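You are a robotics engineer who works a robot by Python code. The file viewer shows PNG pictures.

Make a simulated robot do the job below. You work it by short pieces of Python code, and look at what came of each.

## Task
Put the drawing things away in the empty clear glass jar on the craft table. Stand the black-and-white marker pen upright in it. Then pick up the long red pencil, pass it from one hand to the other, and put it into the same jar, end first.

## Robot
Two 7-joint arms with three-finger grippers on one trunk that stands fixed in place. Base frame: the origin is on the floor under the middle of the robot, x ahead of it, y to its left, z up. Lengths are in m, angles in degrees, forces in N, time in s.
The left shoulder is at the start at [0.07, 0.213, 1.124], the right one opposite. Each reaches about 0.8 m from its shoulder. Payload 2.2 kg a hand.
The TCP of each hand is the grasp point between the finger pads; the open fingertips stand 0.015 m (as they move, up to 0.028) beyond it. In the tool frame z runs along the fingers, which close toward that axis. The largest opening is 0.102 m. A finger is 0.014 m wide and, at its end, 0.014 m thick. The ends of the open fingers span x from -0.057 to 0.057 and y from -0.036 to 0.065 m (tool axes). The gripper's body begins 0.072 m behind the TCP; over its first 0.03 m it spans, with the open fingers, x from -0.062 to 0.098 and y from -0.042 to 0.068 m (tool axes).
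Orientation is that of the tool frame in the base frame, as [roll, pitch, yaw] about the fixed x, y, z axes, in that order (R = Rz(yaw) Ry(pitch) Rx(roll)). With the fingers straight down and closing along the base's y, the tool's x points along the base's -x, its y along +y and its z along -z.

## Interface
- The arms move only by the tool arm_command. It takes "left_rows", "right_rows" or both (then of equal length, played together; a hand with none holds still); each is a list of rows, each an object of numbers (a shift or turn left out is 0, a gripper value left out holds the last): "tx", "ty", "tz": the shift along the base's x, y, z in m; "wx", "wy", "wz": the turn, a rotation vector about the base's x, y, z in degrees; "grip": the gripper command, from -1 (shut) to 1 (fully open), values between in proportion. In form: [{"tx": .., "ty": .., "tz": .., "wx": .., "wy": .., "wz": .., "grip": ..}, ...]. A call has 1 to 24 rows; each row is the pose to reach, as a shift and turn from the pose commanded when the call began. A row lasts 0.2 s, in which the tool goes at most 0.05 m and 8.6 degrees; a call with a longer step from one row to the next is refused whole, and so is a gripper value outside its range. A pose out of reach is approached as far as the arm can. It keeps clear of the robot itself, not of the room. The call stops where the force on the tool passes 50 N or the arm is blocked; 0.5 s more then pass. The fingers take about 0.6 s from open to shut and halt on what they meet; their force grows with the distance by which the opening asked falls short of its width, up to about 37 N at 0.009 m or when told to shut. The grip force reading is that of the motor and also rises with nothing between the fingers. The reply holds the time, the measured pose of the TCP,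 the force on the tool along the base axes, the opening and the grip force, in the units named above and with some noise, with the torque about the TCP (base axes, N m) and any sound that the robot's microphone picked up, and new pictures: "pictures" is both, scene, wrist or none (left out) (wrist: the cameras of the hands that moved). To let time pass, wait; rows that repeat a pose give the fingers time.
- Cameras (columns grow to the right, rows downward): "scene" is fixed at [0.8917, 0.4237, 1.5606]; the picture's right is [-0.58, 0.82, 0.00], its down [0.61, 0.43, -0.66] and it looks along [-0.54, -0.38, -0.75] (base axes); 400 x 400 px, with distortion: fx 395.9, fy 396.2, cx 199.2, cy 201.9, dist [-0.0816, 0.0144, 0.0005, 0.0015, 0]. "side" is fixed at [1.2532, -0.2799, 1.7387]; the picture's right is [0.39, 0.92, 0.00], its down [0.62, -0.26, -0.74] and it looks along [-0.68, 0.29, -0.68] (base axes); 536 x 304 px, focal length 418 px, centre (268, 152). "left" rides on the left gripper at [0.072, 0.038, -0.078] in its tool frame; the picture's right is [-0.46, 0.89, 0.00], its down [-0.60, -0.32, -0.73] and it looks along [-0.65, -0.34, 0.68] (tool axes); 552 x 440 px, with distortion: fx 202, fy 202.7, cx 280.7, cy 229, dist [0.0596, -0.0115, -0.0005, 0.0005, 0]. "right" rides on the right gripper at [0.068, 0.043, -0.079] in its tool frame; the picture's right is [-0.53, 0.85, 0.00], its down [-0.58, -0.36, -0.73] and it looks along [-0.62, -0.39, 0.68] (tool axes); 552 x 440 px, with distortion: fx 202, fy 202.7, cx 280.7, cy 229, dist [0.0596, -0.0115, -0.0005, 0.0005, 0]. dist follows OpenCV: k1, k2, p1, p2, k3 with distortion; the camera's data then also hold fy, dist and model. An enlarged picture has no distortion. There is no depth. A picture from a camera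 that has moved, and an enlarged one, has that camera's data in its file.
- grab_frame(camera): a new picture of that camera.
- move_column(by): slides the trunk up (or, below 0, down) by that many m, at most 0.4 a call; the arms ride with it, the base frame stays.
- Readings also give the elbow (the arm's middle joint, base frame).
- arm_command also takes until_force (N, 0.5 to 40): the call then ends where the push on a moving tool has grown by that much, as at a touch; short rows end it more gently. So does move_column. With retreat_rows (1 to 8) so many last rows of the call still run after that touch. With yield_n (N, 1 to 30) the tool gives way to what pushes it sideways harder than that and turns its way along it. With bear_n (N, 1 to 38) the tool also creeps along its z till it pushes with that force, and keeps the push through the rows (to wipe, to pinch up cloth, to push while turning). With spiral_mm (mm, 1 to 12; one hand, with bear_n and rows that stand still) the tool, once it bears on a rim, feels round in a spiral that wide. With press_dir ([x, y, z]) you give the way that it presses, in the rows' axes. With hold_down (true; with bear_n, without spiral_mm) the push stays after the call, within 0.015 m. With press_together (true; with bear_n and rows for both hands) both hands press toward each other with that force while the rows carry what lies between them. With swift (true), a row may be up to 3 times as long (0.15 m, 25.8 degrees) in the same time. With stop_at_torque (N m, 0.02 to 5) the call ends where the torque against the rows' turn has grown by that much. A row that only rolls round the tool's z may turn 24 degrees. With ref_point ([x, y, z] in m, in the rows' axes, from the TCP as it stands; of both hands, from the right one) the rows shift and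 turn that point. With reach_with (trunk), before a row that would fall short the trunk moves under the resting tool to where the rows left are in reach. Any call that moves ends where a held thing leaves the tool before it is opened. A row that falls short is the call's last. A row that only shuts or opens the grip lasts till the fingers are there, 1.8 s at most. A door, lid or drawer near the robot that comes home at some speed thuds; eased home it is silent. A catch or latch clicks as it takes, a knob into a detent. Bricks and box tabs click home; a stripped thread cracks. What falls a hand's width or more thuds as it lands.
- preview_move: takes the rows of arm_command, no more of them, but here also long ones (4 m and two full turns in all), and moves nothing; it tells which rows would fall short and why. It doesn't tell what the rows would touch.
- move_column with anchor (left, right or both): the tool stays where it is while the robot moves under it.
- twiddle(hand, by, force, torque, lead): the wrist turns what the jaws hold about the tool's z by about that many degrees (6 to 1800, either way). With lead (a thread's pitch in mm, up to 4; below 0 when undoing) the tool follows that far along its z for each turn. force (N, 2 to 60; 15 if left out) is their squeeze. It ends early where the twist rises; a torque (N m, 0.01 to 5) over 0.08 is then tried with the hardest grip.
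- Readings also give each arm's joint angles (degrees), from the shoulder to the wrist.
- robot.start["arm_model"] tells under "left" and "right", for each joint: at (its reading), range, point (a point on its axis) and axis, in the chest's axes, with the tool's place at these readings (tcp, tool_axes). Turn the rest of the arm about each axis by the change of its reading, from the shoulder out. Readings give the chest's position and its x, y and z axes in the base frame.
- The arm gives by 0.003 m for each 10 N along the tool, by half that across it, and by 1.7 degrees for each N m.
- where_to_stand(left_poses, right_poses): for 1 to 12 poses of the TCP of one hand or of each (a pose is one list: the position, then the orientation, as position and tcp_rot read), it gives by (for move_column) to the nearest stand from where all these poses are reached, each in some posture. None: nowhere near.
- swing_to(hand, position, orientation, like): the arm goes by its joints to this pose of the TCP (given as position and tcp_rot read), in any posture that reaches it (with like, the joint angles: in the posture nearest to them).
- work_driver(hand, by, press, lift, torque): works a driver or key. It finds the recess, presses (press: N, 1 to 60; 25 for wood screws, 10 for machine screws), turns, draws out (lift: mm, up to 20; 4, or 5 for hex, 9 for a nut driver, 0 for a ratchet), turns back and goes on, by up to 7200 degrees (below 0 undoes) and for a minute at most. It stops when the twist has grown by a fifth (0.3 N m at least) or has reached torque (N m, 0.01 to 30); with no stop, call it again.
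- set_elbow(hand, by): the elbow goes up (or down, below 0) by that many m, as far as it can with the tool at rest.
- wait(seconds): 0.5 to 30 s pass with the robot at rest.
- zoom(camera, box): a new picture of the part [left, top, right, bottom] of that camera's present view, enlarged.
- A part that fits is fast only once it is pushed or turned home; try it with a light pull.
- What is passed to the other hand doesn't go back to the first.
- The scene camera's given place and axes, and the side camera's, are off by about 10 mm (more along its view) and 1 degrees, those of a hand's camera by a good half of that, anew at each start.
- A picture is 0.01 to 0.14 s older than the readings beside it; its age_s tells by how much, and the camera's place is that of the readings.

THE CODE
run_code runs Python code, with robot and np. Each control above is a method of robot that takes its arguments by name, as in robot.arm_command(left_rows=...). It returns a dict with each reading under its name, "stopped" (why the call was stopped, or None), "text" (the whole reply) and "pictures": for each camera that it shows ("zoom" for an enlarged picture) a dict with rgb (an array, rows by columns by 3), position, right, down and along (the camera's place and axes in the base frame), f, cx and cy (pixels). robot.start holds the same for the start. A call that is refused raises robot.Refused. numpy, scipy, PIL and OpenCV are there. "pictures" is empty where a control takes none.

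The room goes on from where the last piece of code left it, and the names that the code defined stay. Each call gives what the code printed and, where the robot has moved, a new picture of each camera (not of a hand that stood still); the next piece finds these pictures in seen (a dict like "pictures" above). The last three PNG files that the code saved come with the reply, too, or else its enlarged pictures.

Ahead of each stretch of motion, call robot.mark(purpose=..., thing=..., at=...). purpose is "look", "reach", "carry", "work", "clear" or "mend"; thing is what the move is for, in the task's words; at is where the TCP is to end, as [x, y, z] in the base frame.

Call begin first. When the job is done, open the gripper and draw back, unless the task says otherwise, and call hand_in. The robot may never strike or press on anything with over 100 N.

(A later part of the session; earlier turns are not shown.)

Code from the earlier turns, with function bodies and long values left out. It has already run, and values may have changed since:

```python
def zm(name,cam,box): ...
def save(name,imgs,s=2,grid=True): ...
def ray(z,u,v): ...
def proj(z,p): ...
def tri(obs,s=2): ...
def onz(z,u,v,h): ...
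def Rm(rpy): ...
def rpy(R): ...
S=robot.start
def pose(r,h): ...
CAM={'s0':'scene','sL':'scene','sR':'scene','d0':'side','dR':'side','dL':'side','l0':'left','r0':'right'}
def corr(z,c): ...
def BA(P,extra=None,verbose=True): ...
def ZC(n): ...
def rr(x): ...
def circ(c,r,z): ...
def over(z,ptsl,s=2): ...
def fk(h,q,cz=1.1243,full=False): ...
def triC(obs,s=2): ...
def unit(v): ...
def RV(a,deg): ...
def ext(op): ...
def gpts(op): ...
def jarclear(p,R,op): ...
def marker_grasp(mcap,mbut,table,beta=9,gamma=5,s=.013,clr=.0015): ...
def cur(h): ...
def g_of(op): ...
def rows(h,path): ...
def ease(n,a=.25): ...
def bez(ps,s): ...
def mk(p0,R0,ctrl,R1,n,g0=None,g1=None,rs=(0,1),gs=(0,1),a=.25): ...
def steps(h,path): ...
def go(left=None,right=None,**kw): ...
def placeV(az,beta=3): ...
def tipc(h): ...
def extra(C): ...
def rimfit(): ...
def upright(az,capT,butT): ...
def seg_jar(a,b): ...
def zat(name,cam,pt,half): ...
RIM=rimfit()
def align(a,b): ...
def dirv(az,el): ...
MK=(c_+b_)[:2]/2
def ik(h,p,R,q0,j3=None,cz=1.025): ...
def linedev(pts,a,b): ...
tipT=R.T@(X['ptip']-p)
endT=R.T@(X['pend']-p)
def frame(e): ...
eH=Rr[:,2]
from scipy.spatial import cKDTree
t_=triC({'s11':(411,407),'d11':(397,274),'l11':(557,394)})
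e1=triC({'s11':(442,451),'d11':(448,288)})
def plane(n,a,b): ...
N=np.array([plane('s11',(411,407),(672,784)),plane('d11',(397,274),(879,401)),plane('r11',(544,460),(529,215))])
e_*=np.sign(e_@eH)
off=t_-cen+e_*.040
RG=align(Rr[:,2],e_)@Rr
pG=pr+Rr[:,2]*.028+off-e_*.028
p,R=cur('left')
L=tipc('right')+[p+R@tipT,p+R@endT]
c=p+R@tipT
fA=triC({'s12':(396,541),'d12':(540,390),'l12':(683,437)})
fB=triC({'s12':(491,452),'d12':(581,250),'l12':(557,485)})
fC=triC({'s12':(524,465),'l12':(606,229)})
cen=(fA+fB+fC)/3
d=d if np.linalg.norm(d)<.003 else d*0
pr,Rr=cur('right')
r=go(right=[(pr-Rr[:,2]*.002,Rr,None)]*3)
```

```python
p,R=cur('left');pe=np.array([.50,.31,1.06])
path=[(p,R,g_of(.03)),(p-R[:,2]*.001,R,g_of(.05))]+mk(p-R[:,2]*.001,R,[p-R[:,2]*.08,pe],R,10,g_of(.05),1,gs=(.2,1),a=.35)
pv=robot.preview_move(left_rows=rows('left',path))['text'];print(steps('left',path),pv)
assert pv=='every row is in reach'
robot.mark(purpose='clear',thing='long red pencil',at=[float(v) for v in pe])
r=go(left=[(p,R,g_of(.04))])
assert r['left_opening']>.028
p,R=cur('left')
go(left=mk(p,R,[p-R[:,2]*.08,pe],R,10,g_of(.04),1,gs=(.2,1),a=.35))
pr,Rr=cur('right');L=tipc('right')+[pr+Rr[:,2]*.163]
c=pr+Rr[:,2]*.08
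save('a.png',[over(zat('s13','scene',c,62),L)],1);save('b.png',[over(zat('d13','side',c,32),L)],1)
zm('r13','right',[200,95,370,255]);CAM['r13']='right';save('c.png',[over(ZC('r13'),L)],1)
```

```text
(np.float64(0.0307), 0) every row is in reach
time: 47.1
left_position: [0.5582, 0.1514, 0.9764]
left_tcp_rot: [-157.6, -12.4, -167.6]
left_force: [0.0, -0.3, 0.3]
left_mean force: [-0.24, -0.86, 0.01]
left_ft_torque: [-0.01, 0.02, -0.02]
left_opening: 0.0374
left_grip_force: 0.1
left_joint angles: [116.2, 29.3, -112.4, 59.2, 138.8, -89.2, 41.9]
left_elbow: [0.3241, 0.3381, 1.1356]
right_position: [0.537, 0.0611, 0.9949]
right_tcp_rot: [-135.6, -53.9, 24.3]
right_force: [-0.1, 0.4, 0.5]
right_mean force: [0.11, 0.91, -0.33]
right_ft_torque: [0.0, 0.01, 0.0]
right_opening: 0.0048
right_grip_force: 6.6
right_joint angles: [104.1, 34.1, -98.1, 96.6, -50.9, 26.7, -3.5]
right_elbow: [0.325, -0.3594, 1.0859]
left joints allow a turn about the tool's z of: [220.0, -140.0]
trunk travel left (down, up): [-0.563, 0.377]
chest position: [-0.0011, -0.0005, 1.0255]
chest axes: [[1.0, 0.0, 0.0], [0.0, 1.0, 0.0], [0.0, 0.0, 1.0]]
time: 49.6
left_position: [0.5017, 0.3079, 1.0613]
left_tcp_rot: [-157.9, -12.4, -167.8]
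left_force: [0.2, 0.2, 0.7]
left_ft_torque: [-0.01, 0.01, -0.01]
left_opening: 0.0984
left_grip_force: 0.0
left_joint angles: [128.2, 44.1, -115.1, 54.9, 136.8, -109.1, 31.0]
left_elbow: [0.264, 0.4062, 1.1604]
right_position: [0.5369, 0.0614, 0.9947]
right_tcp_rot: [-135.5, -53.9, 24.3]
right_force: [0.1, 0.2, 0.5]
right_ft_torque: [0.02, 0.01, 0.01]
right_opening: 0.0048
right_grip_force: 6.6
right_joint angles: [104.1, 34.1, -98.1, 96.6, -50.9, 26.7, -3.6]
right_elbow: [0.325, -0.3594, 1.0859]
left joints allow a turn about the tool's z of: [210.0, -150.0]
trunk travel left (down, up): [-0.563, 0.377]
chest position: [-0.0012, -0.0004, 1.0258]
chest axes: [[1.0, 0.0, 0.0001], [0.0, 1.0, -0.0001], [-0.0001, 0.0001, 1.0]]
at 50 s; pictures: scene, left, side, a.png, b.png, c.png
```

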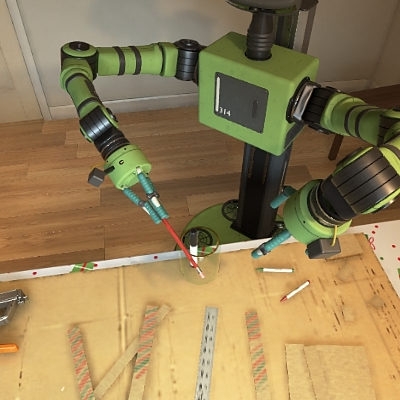

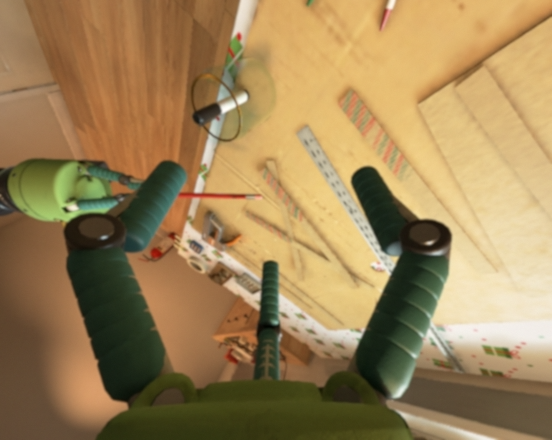

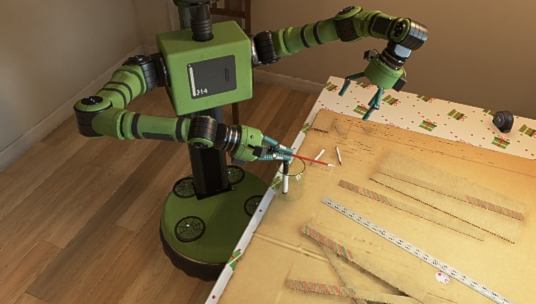

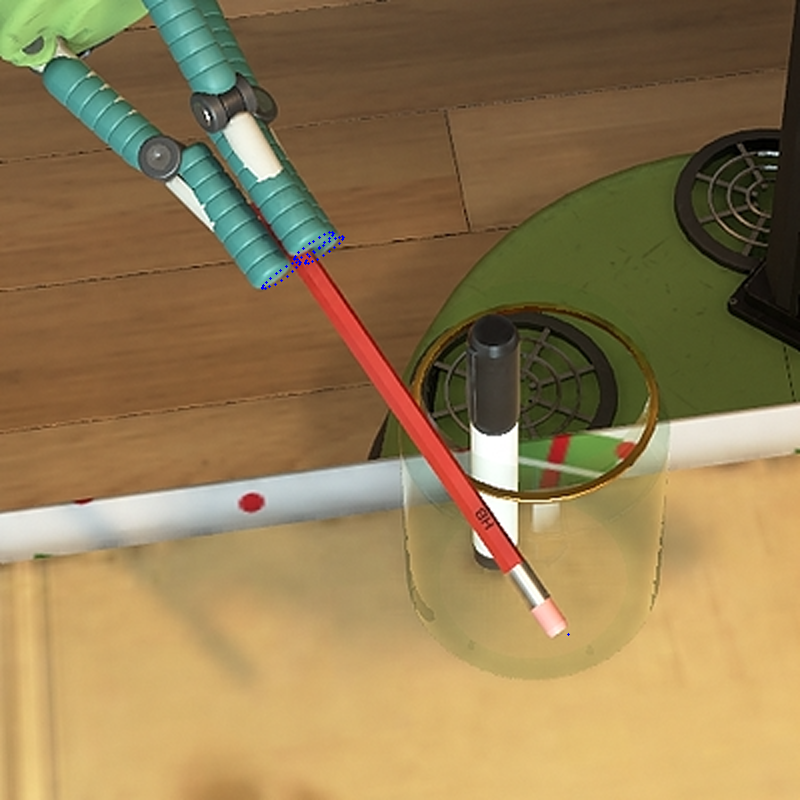

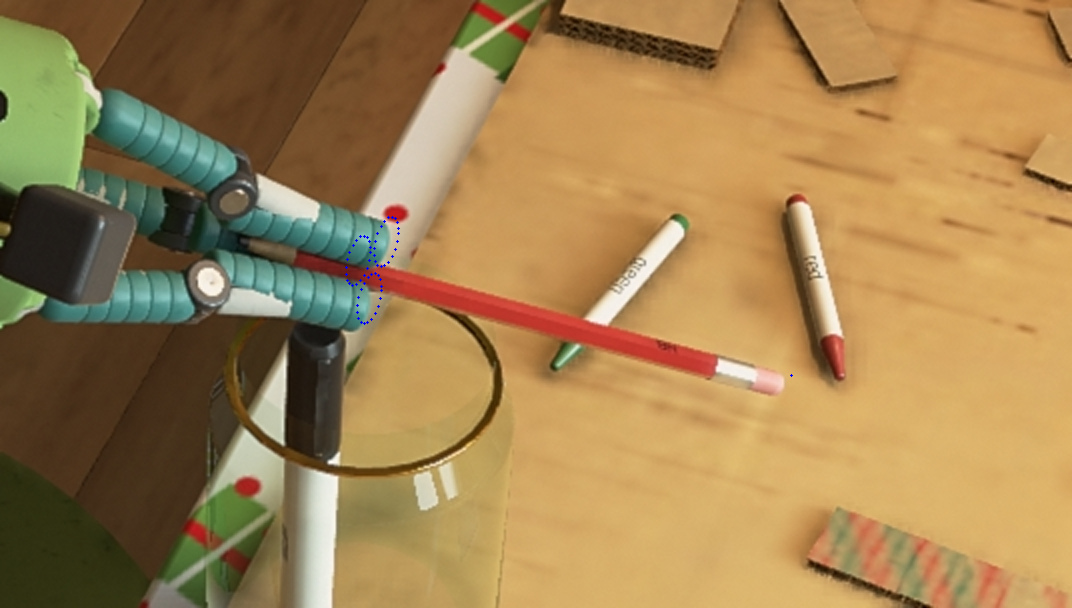

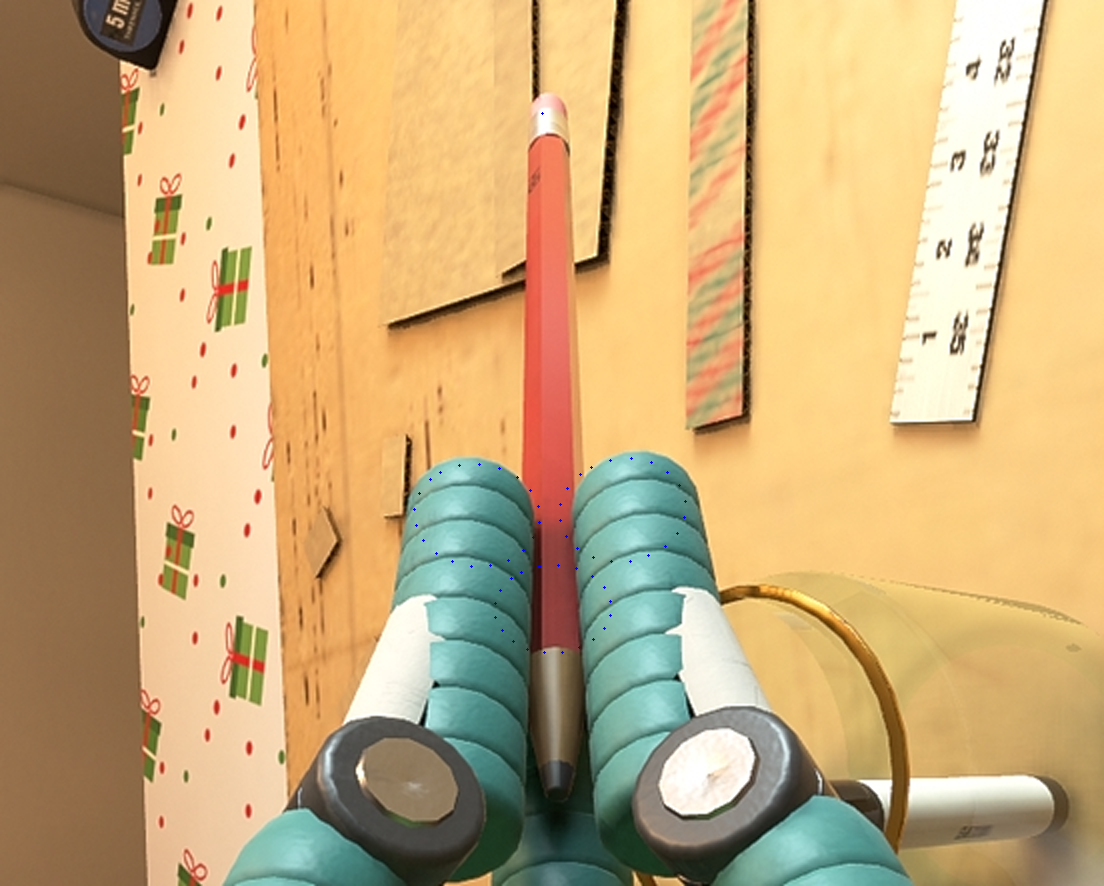

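```python
pr,Rr=cur('right');erT=np.array([0,0,.1625])
eF=dirv(-3,-68.5);RF=align(Rr[:,2],eF)@Rr
er0=pr+Rr@erT;erI=np.array([.463,.130,.882]);erF=np.array([.484,.124,.758])
path=[(a-b@erT,b,None) for a,b,_ in mk(er0,Rr,[[.49,.165,.925],erI],RF,12)]
def segd(a,b):
    q=a+(b-a)*np.linspace(0,1,60)[:,None];m=np.c_[np.tile(MK,(40,1)),np.linspace(.756,.892,40)]
    return np.linalg.norm(q[:,None]-m,axis=2).min()-.013
pl,Rl=cur('left');T=cKDTree(pl+gpts(.1)@Rl.T)
cl=[(seg_jar(a,a+b@erT),segd(a,a+b@erT),T.query(a+gpts(.005)@b.T)[0].min()) for a,b,_ in path]
print(steps('right',path),np.round(np.min(cl,0),3),'final',seg_jar(erF-eF*.16,erF),segd(erF-eF*.16,erF),jarclear(erF-RF@erT,RF,.03))
pv=robot.preview_move(right_rows=rows('right',path+[(erF-RF@erT,RF,None)]))['text'];print(pv)
assert pv=='every row is in reach' and np.min(cl)>.014
robot.mark(purpose='carry',thing='long red pencil',at=[float(v) for v in erF-RF@erT])
go(right=path)
pr,Rr=cur('right');L=[pr+Rr@erT,circ(RIM,RIM[3],RIM[2])]
c=pr+Rr[:,2]*.13
save('a.png',[over(zat('s14','scene',c,62),L)],1);save('b.png',[over(zat('d14','side',c,42),L)],1)
zm('r14','right',[215,55,355,195]);CAM['r14']='right';save('c.png',[over(ZC('r14'),L)],1)
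```

```text
(np.float64(0.0232), np.float64(6.95)) [0.032 0.017 0.113] final 0.008565831495024235 0.009483857540945525 0.013957965136309567
every row is in reach
time: 52.4
left_position: [0.5018, 0.3079, 1.0613]
left_tcp_rot: [-158.0, -12.4, -167.8]
left_force: [0.4, -0.2, 0.0]
left_ft_torque: [0.01, 0.01, -0.01]
left_opening: 0.0984
left_grip_force: 0.2
left_joint angles: [128.1, 44.1, -115.0, 54.8, 136.8, -109.1, 30.9]
left_elbow: [0.2634, 0.4048, 1.1597]
right_position: [0.4022, 0.13, 1.0341]
right_tcp_rot: [166.5, -16.9, 36.4]
right_force: [0.3, 0.5, -0.5]
right_ft_torque: [0.06, 0.01, 0.01]
right_opening: 0.0048
right_grip_force: 5.9
right_joint angles: [150.2, -12.4, -113.2, 80.8, -44.9, 72.1, 42.3]
right_elbow: [0.2216, -0.1225, 1.2701]
right joints allow a turn about the tool's z of: [70.0, -220.0]
trunk travel left (down, up): [-0.563, 0.377]
chest position: [-0.0011, -0.0004, 1.0258]
chest axes: [[1.0, 0.0, 0.0], [0.0, 1.0, -0.0001], [0.0, 0.0001, 1.0]]
at 52 s; pictures: scene, right, side, a.png, b.png, c.png
```

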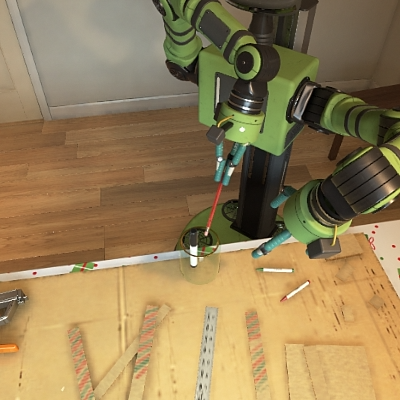

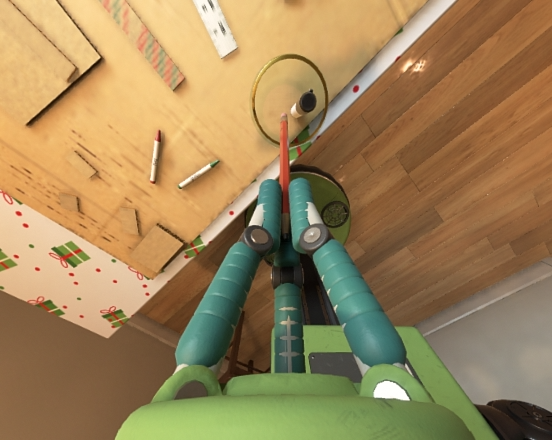

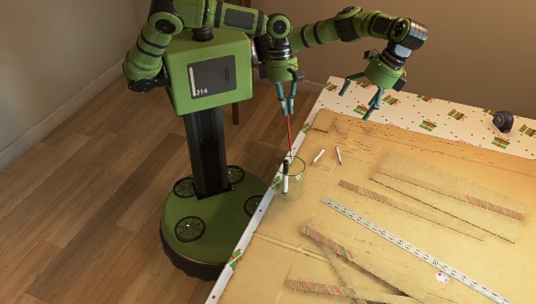

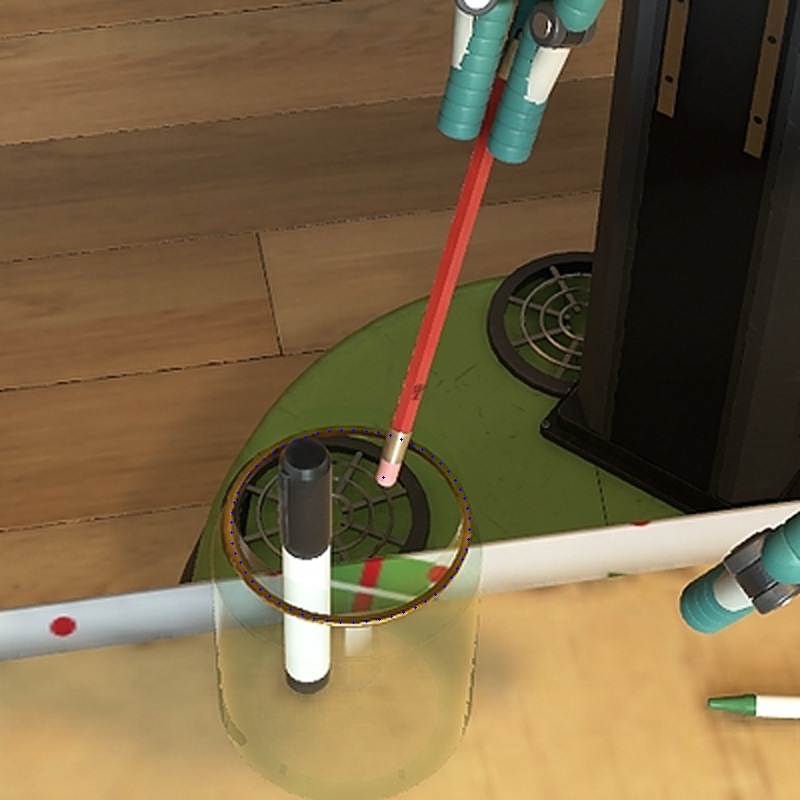

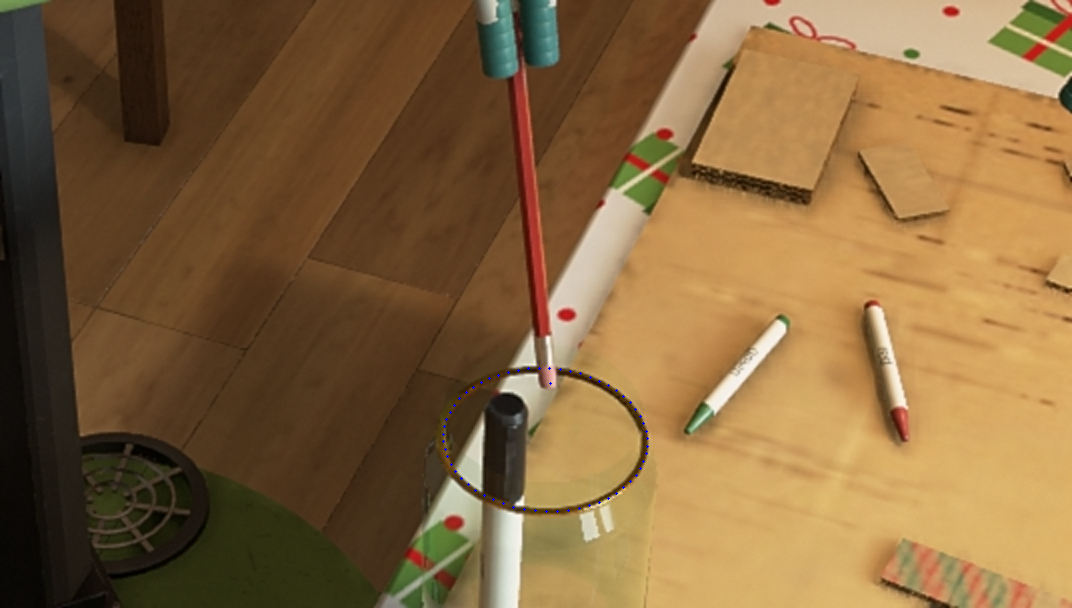

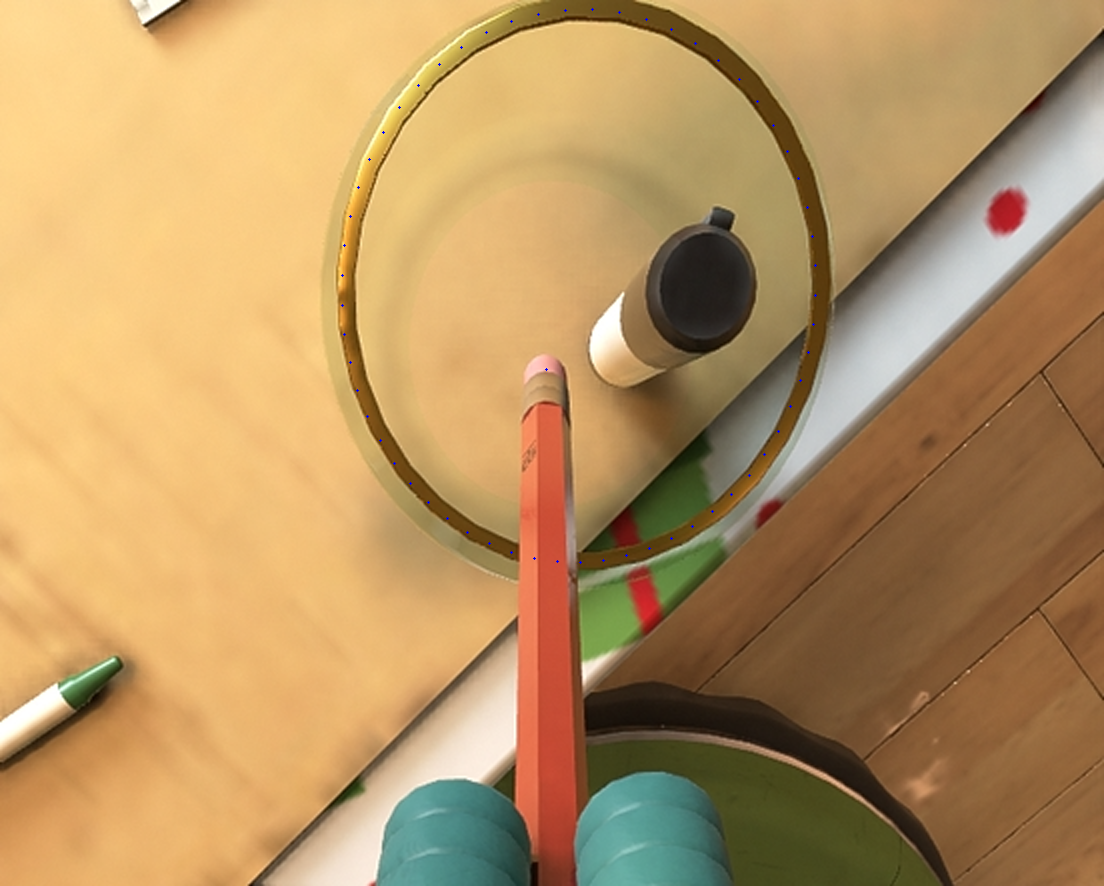

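```python
er=triC({'s14':(386,482),'d14':(548,385)})
pr,Rr=cur('right');bias=er-(pr+Rr@erT);print('bias',bias)
assert np.linalg.norm(bias)<.006
erF=np.array([.484,.124,.7595]);pF=erF-RF@erT-bias
go(right=mk(pr,Rr,[pF],RF,10,a=.35));print(pF)
pr,Rr=cur('right');L=[pr+Rr@erT]
c=np.r_[RIM[:2],.85]
save('a.png',[over(zat('s15','scene',c,55),L)],1);save('b.png',[over(zat('d15','side',c,38),L)],1)
zm('r15','right',[200,60,400,220]);CAM['r15']='right';save('c.png',[over(ZC('r15'),L)],1)
```

```text
[0.4602 0.127  0.8797] {'s14': array([ 0.4, -1.4]), 'd14': array([0.5, 1. ])}
bias [-0.00146336  0.0003138  -0.00324615]
time: 54.8
left_position: [0.5017, 0.3079, 1.0614]
left_tcp_rot: [-157.9, -12.4, -167.8]
left_force: [-0.8, -0.1, -0.1]
left_ft_torque: [0.0, 0.03, 0.0]
left_opening: 0.0984
left_grip_force: 0.1
left_joint angles: [128.1, 44.1, -115.0, 54.8, 136.8, -109.2, 30.9]
left_elbow: [0.2634, 0.4048, 1.1597]
right_position: [0.428, 0.1289, 0.915]
right_tcp_rot: [166.4, -16.9, 36.5]
right_force: [0.2, -0.6, 0.5]
right_ft_torque: [0.0, -0.03, 0.01]
right_opening: 0.0048
right_grip_force: 5.4
right_joint angles: [136.8, -14.4, -118.0, 89.3, -60.7, 60.3, 54.3]
right_elbow: [0.2729, -0.1154, 1.2251]
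right joints allow a turn about the tool's z of: [20.0, -230.0]
trunk travel left (down, up): [-0.563, 0.377]
chest position: [-0.0012, -0.0004, 1.0257]
chest axes: [[1.0, 0.0, 0.0001], [0.0, 1.0, -0.0001], [-0.0001, 0.0001, 1.0]]
[0.42598853 0.12680314 0.91393901]
at 55 s; pictures: scene, right, side, a.png, b.png, c.png
```

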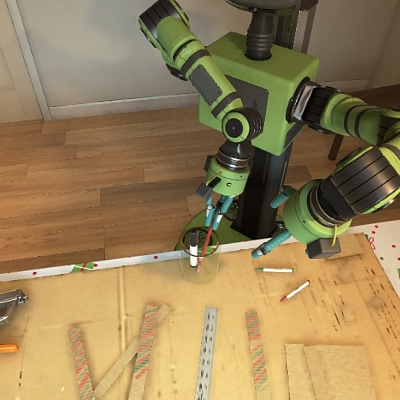

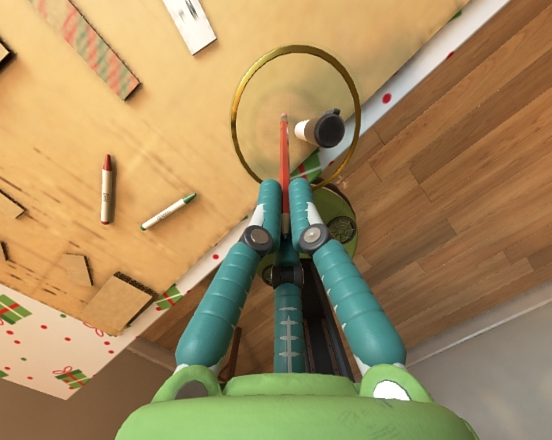

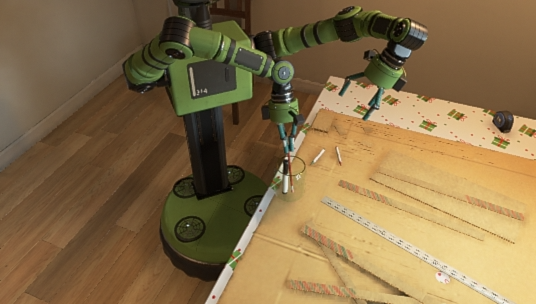

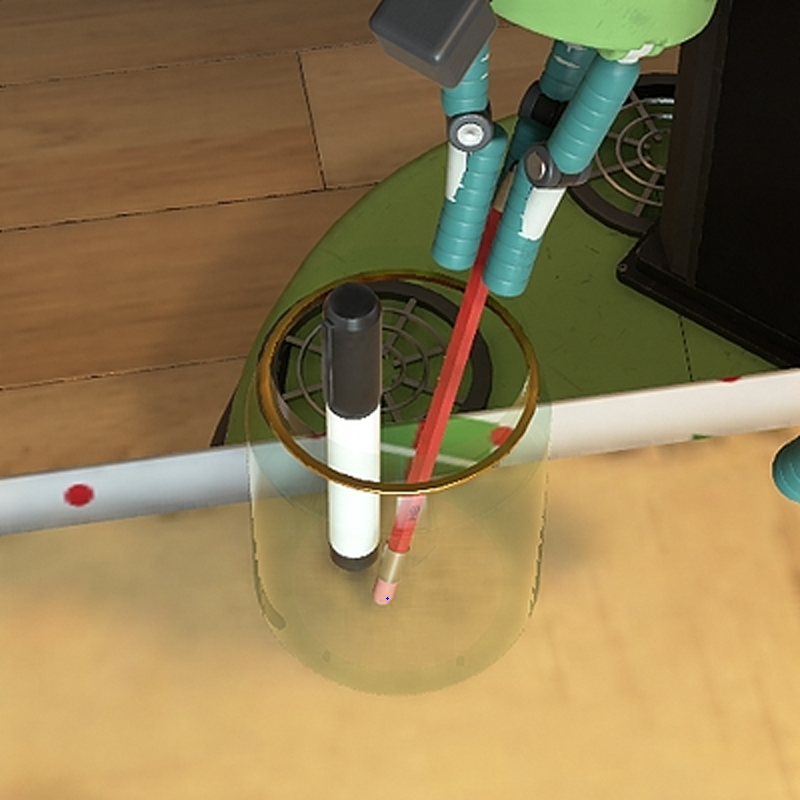

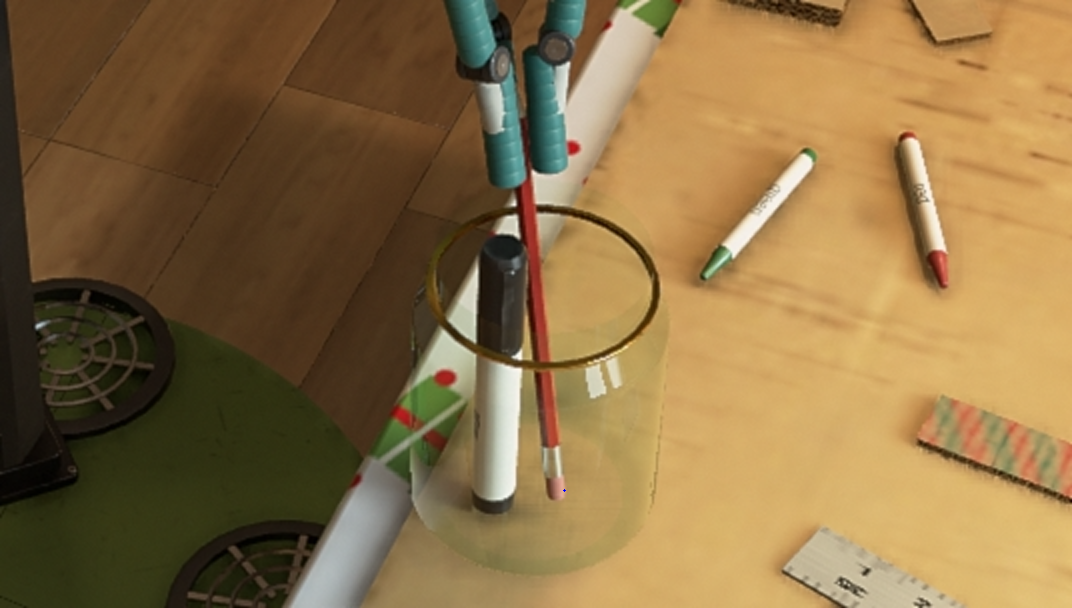

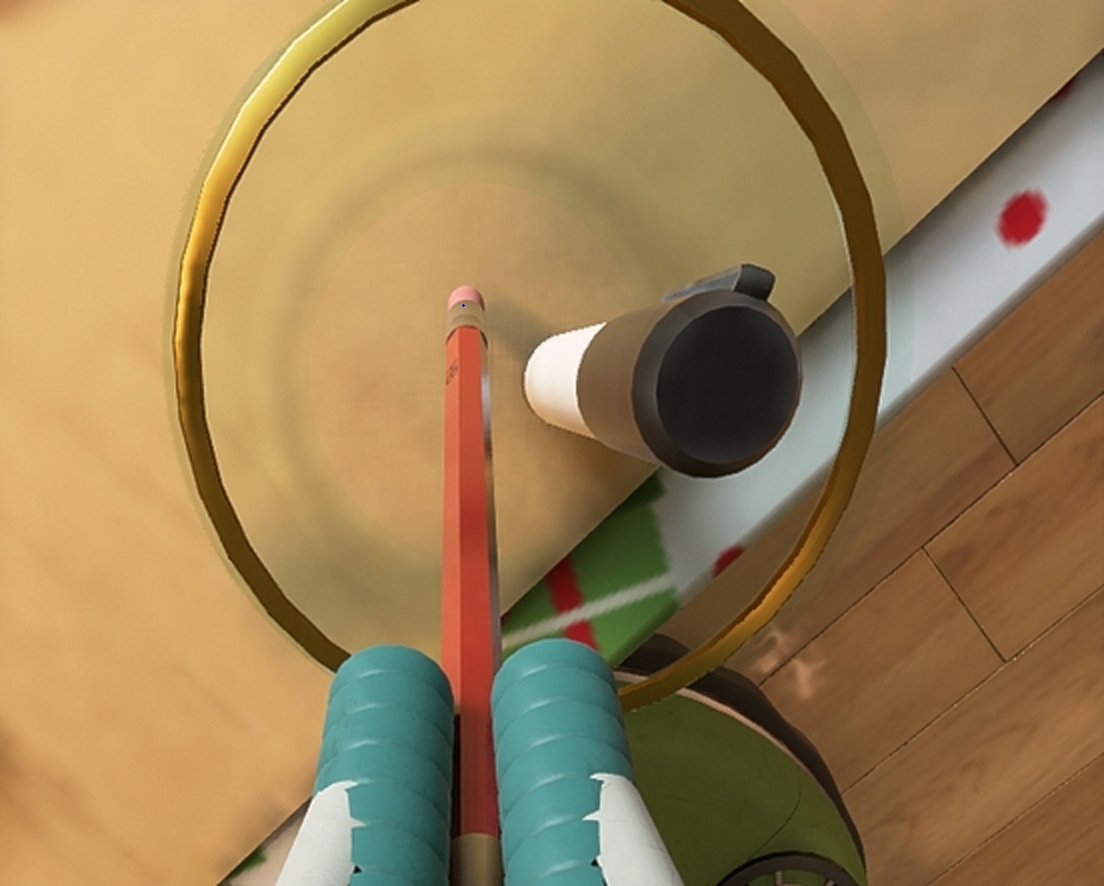

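```python
er=triC({'s15':(383,601),'d15':(557,495)})
pr,Rr=cur('right');pe=np.array([.40,.03,1.04])
robot.mark(purpose='clear',thing='long red pencil',at=[float(v) for v in pe])
go(right=[(pr,Rr,g_of(.033))])
save('a.png',[over(zat('s16','scene',c,55),[])],1);save('b.png',[over(zat('d16','side',c,38),[])],1)
zm('r16','right',[180,80,400,260]);CAM['r16']='right';save('c.png',[over(ZC('r16'),[])],1)
```

```text
[0.4866 0.1234 0.7599] {'s15': array([ 0.5, -2. ]), 'd15': array([0.9, 1.5])}
time: 55.6
left_position: [0.5018, 0.3078, 1.0612]
left_tcp_rot: [-157.9, -12.4, -167.8]
left_force: [-0.2, 0.3, 1.1]
left_mean force: [0.05, 0.19, -0.09]
left_ft_torque: [0.01, 0.03, -0.03]
left_opening: 0.0984
left_grip_force: 0.1
left_joint angles: [128.1, 44.1, -115.0, 54.8, 136.8, -109.2, 30.9]
left_elbow: [0.2634, 0.4048, 1.1597]
right_position: [0.4281, 0.1288, 0.915]
right_tcp_rot: [166.4, -16.9, 36.5]
right_force: [0.5, 1.1, 0.7]
right_mean force: [-0.18, -0.15, 0.06]
right_ft_torque: [0.03, -0.02, 0.0]
right_opening: 0.0308
right_grip_force: 0.2
right_joint angles: [136.8, -14.4, -118.0, 89.3, -60.7, 60.3, 54.4]
right_elbow: [0.2758, -0.1155, 1.2274]
right joints allow a turn about the tool's z of: [20.0, -230.0]
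trunk travel left (down, up): [-0.563, 0.377]
chest position: [-0.0011, -0.0005, 1.0257]
chest axes: [[1.0, 0.0, 0.0], [0.0, 1.0, 0.0], [0.0, 0.0, 1.0]]
at 56 s; pictures: scene, right, side, a.png, b.png, c.png
```

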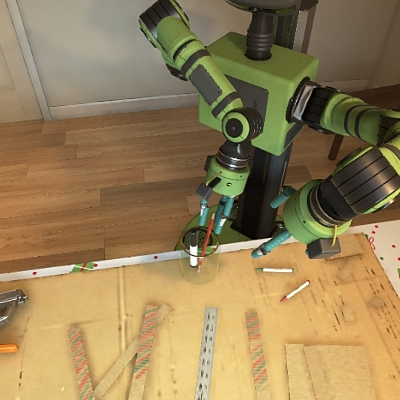

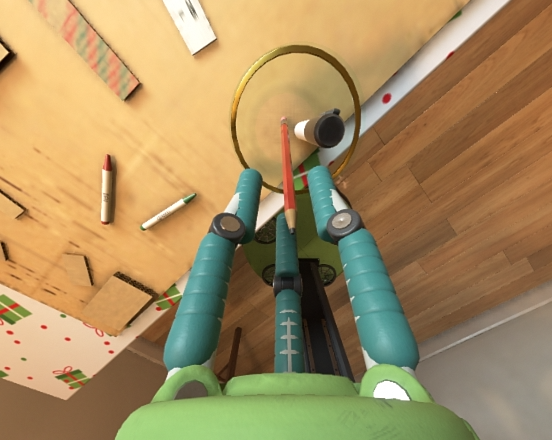

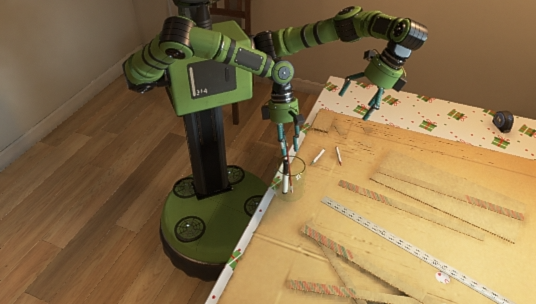

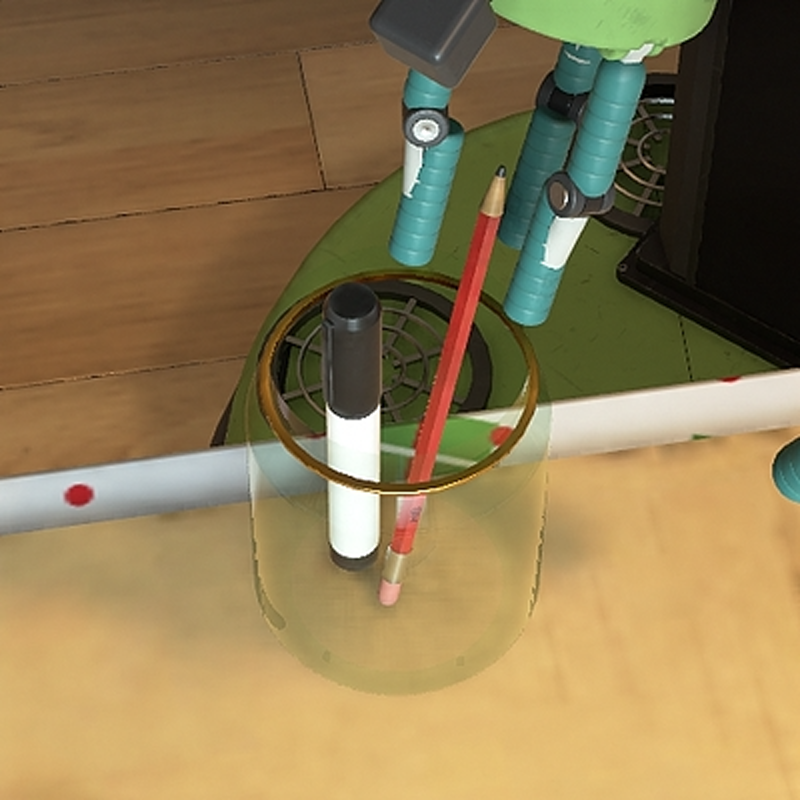

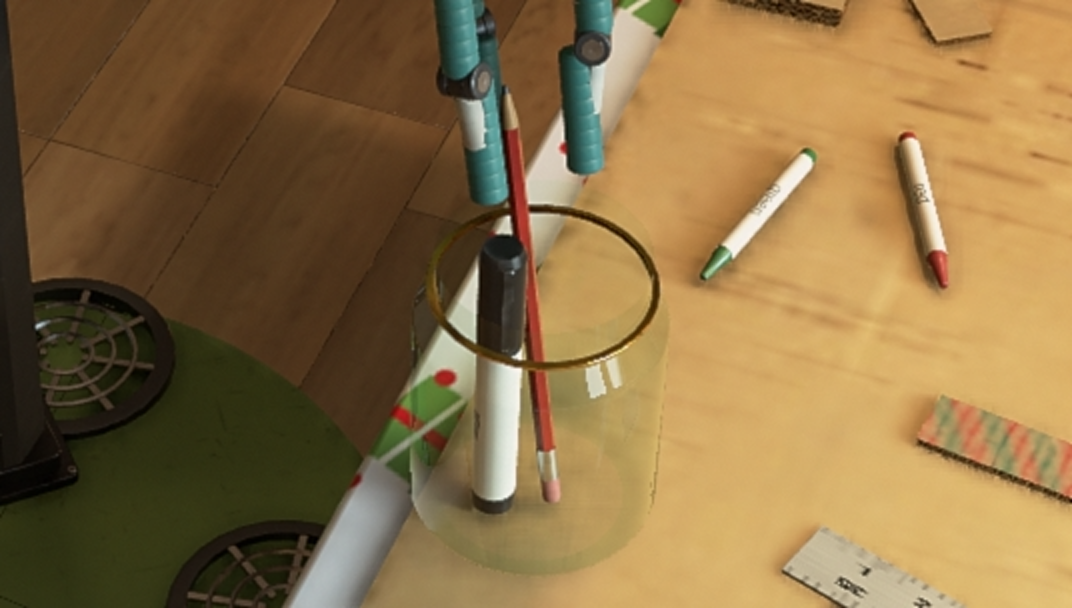

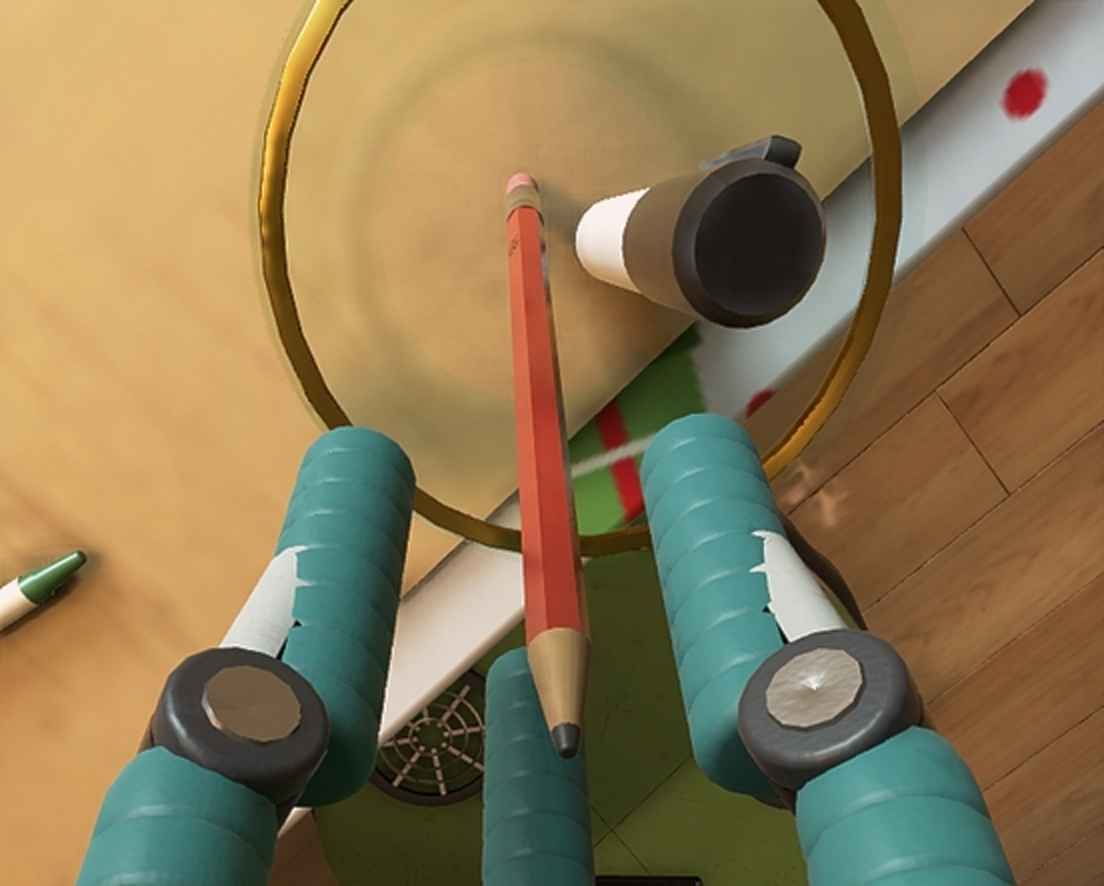

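```python
pr,Rr=cur('right');pe=np.array([.40,.0,1.05])
path=mk(pr,Rr,[pr-Rr[:,2]*.08,pr-Rr[:,2]*.13,pe],Rr,10,g_of(.033),1,gs=(.1,.9),a=.35)
pv=robot.preview_move(right_rows=rows('right',path))['text'];print(steps('right',path),pv)
assert pv=='every row is in reach'
robot.mark(purpose='clear',thing='long red pencil',at=[float(v) for v in pe])
go(right=path)
save('a.png',[over(zat('s17','scene',c,55),[circ(RIM,RIM[3],RIM[2])])],1);save('b.png',[over(zat('d17','side',c,38),[circ(RIM,RIM[3],RIM[2])])],1)
now=robot.grab_frame(camera='side')['pictures']['side']['rgb']
save('c.png',[S['pictures']['side']['rgb'][70:,200:],now[70:,200:]],2)
```

```text
(np.float64(0.0345), 0) every row is in reach
time: 58.0
left_position: [0.5022, 0.3081, 1.061]
left_tcp_rot: [-157.9, -12.4, -167.8]
left_force: [-0.9, 0.7, 1.5]
left_ft_torque: [0.01, 0.01, 0.0]
left_opening: 0.0984
left_grip_force: 0.1
left_joint angles: [128.1, 44.0, -115.0, 54.6, 136.8, -109.2, 30.9]
left_elbow: [0.2609, 0.401, 1.1619]
right_position: [0.3986, 0.0002, 1.0481]
right_tcp_rot: [166.5, -16.8, 36.7]
right_force: [0.1, -0.4, -0.1]
right_ft_torque: [0.0, 0.01, 0.0]
right_opening: 0.1
right_grip_force: 0.1
right_joint angles: [150.2, 13.5, -110.6, 104.9, -54.7, 74.3, 44.0]
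right_elbow: [0.2259, -0.256, 1.2794]
right joints allow a turn about the tool's z of: [140.0, -230.0]
trunk travel left (down, up): [-0.563, 0.377]
chest position: [-0.001, -0.0006, 1.0256]
chest axes: [[1.0, 0.0, -0.0001], [0.0, 1.0, 0.0001], [0.0001, -0.0001, 1.0]]
at 58 s; pictures: scene, right, side, a.png, b.png, c.png
```

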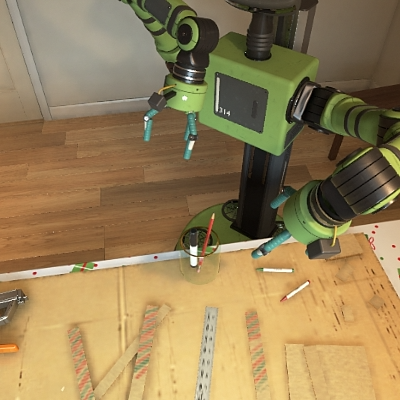

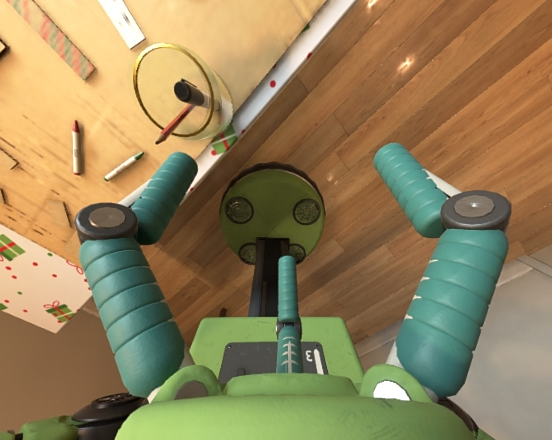

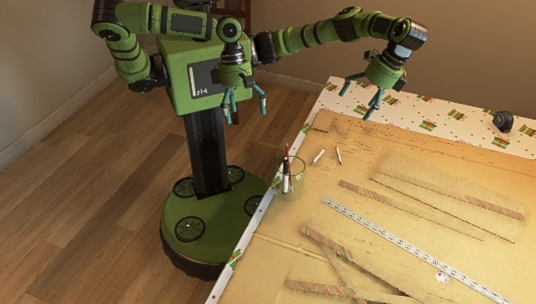

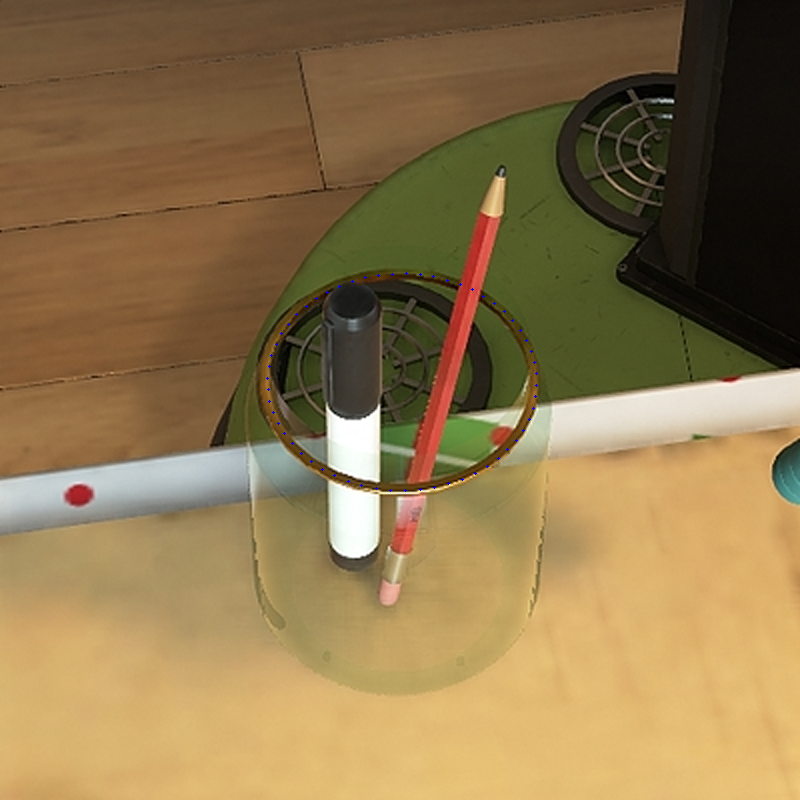

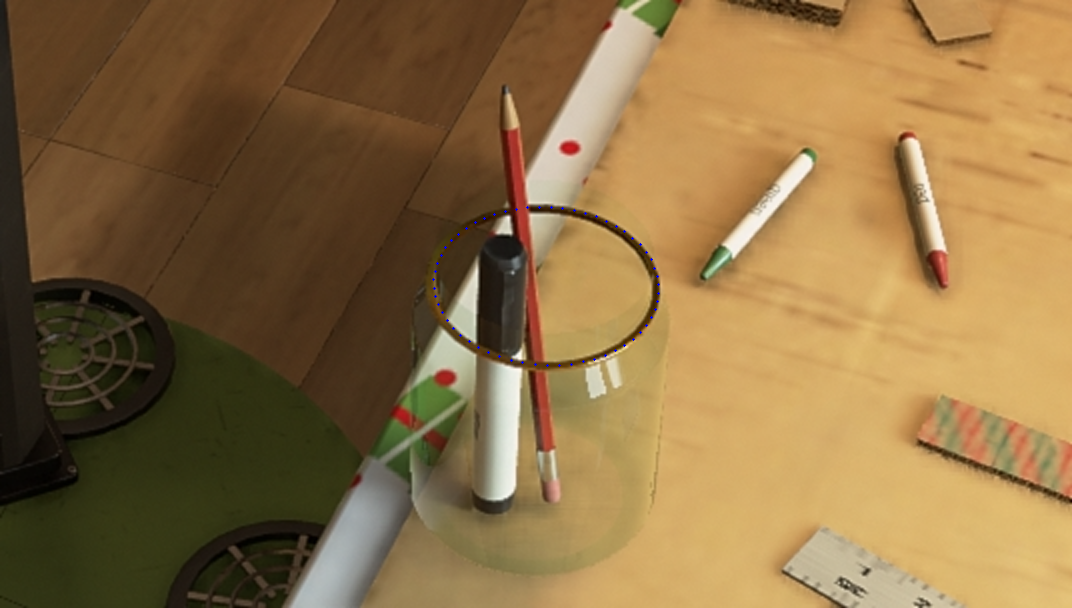

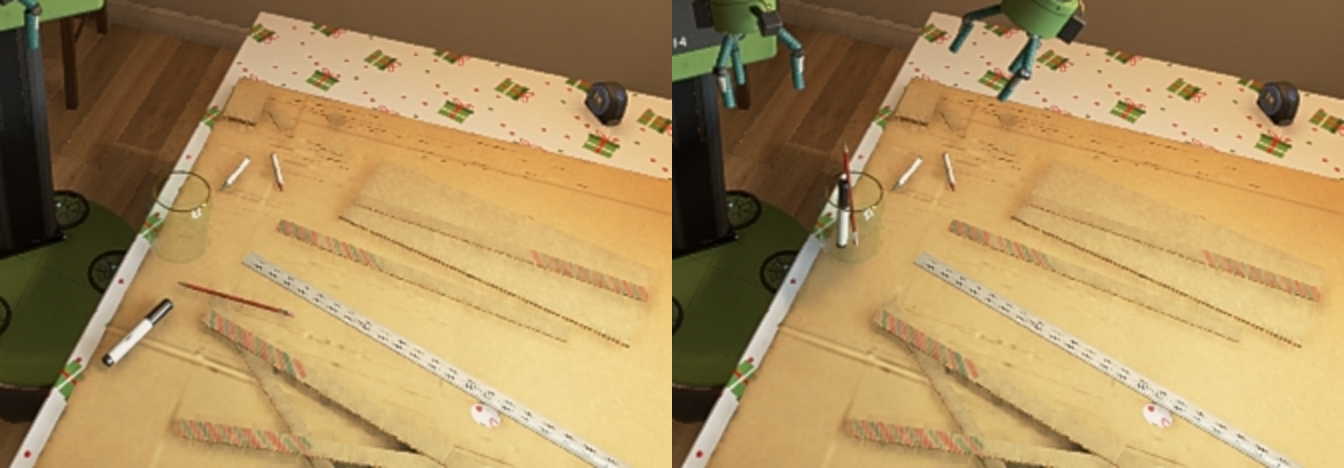

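Request:
hand_in()

```text
Handed in.
```

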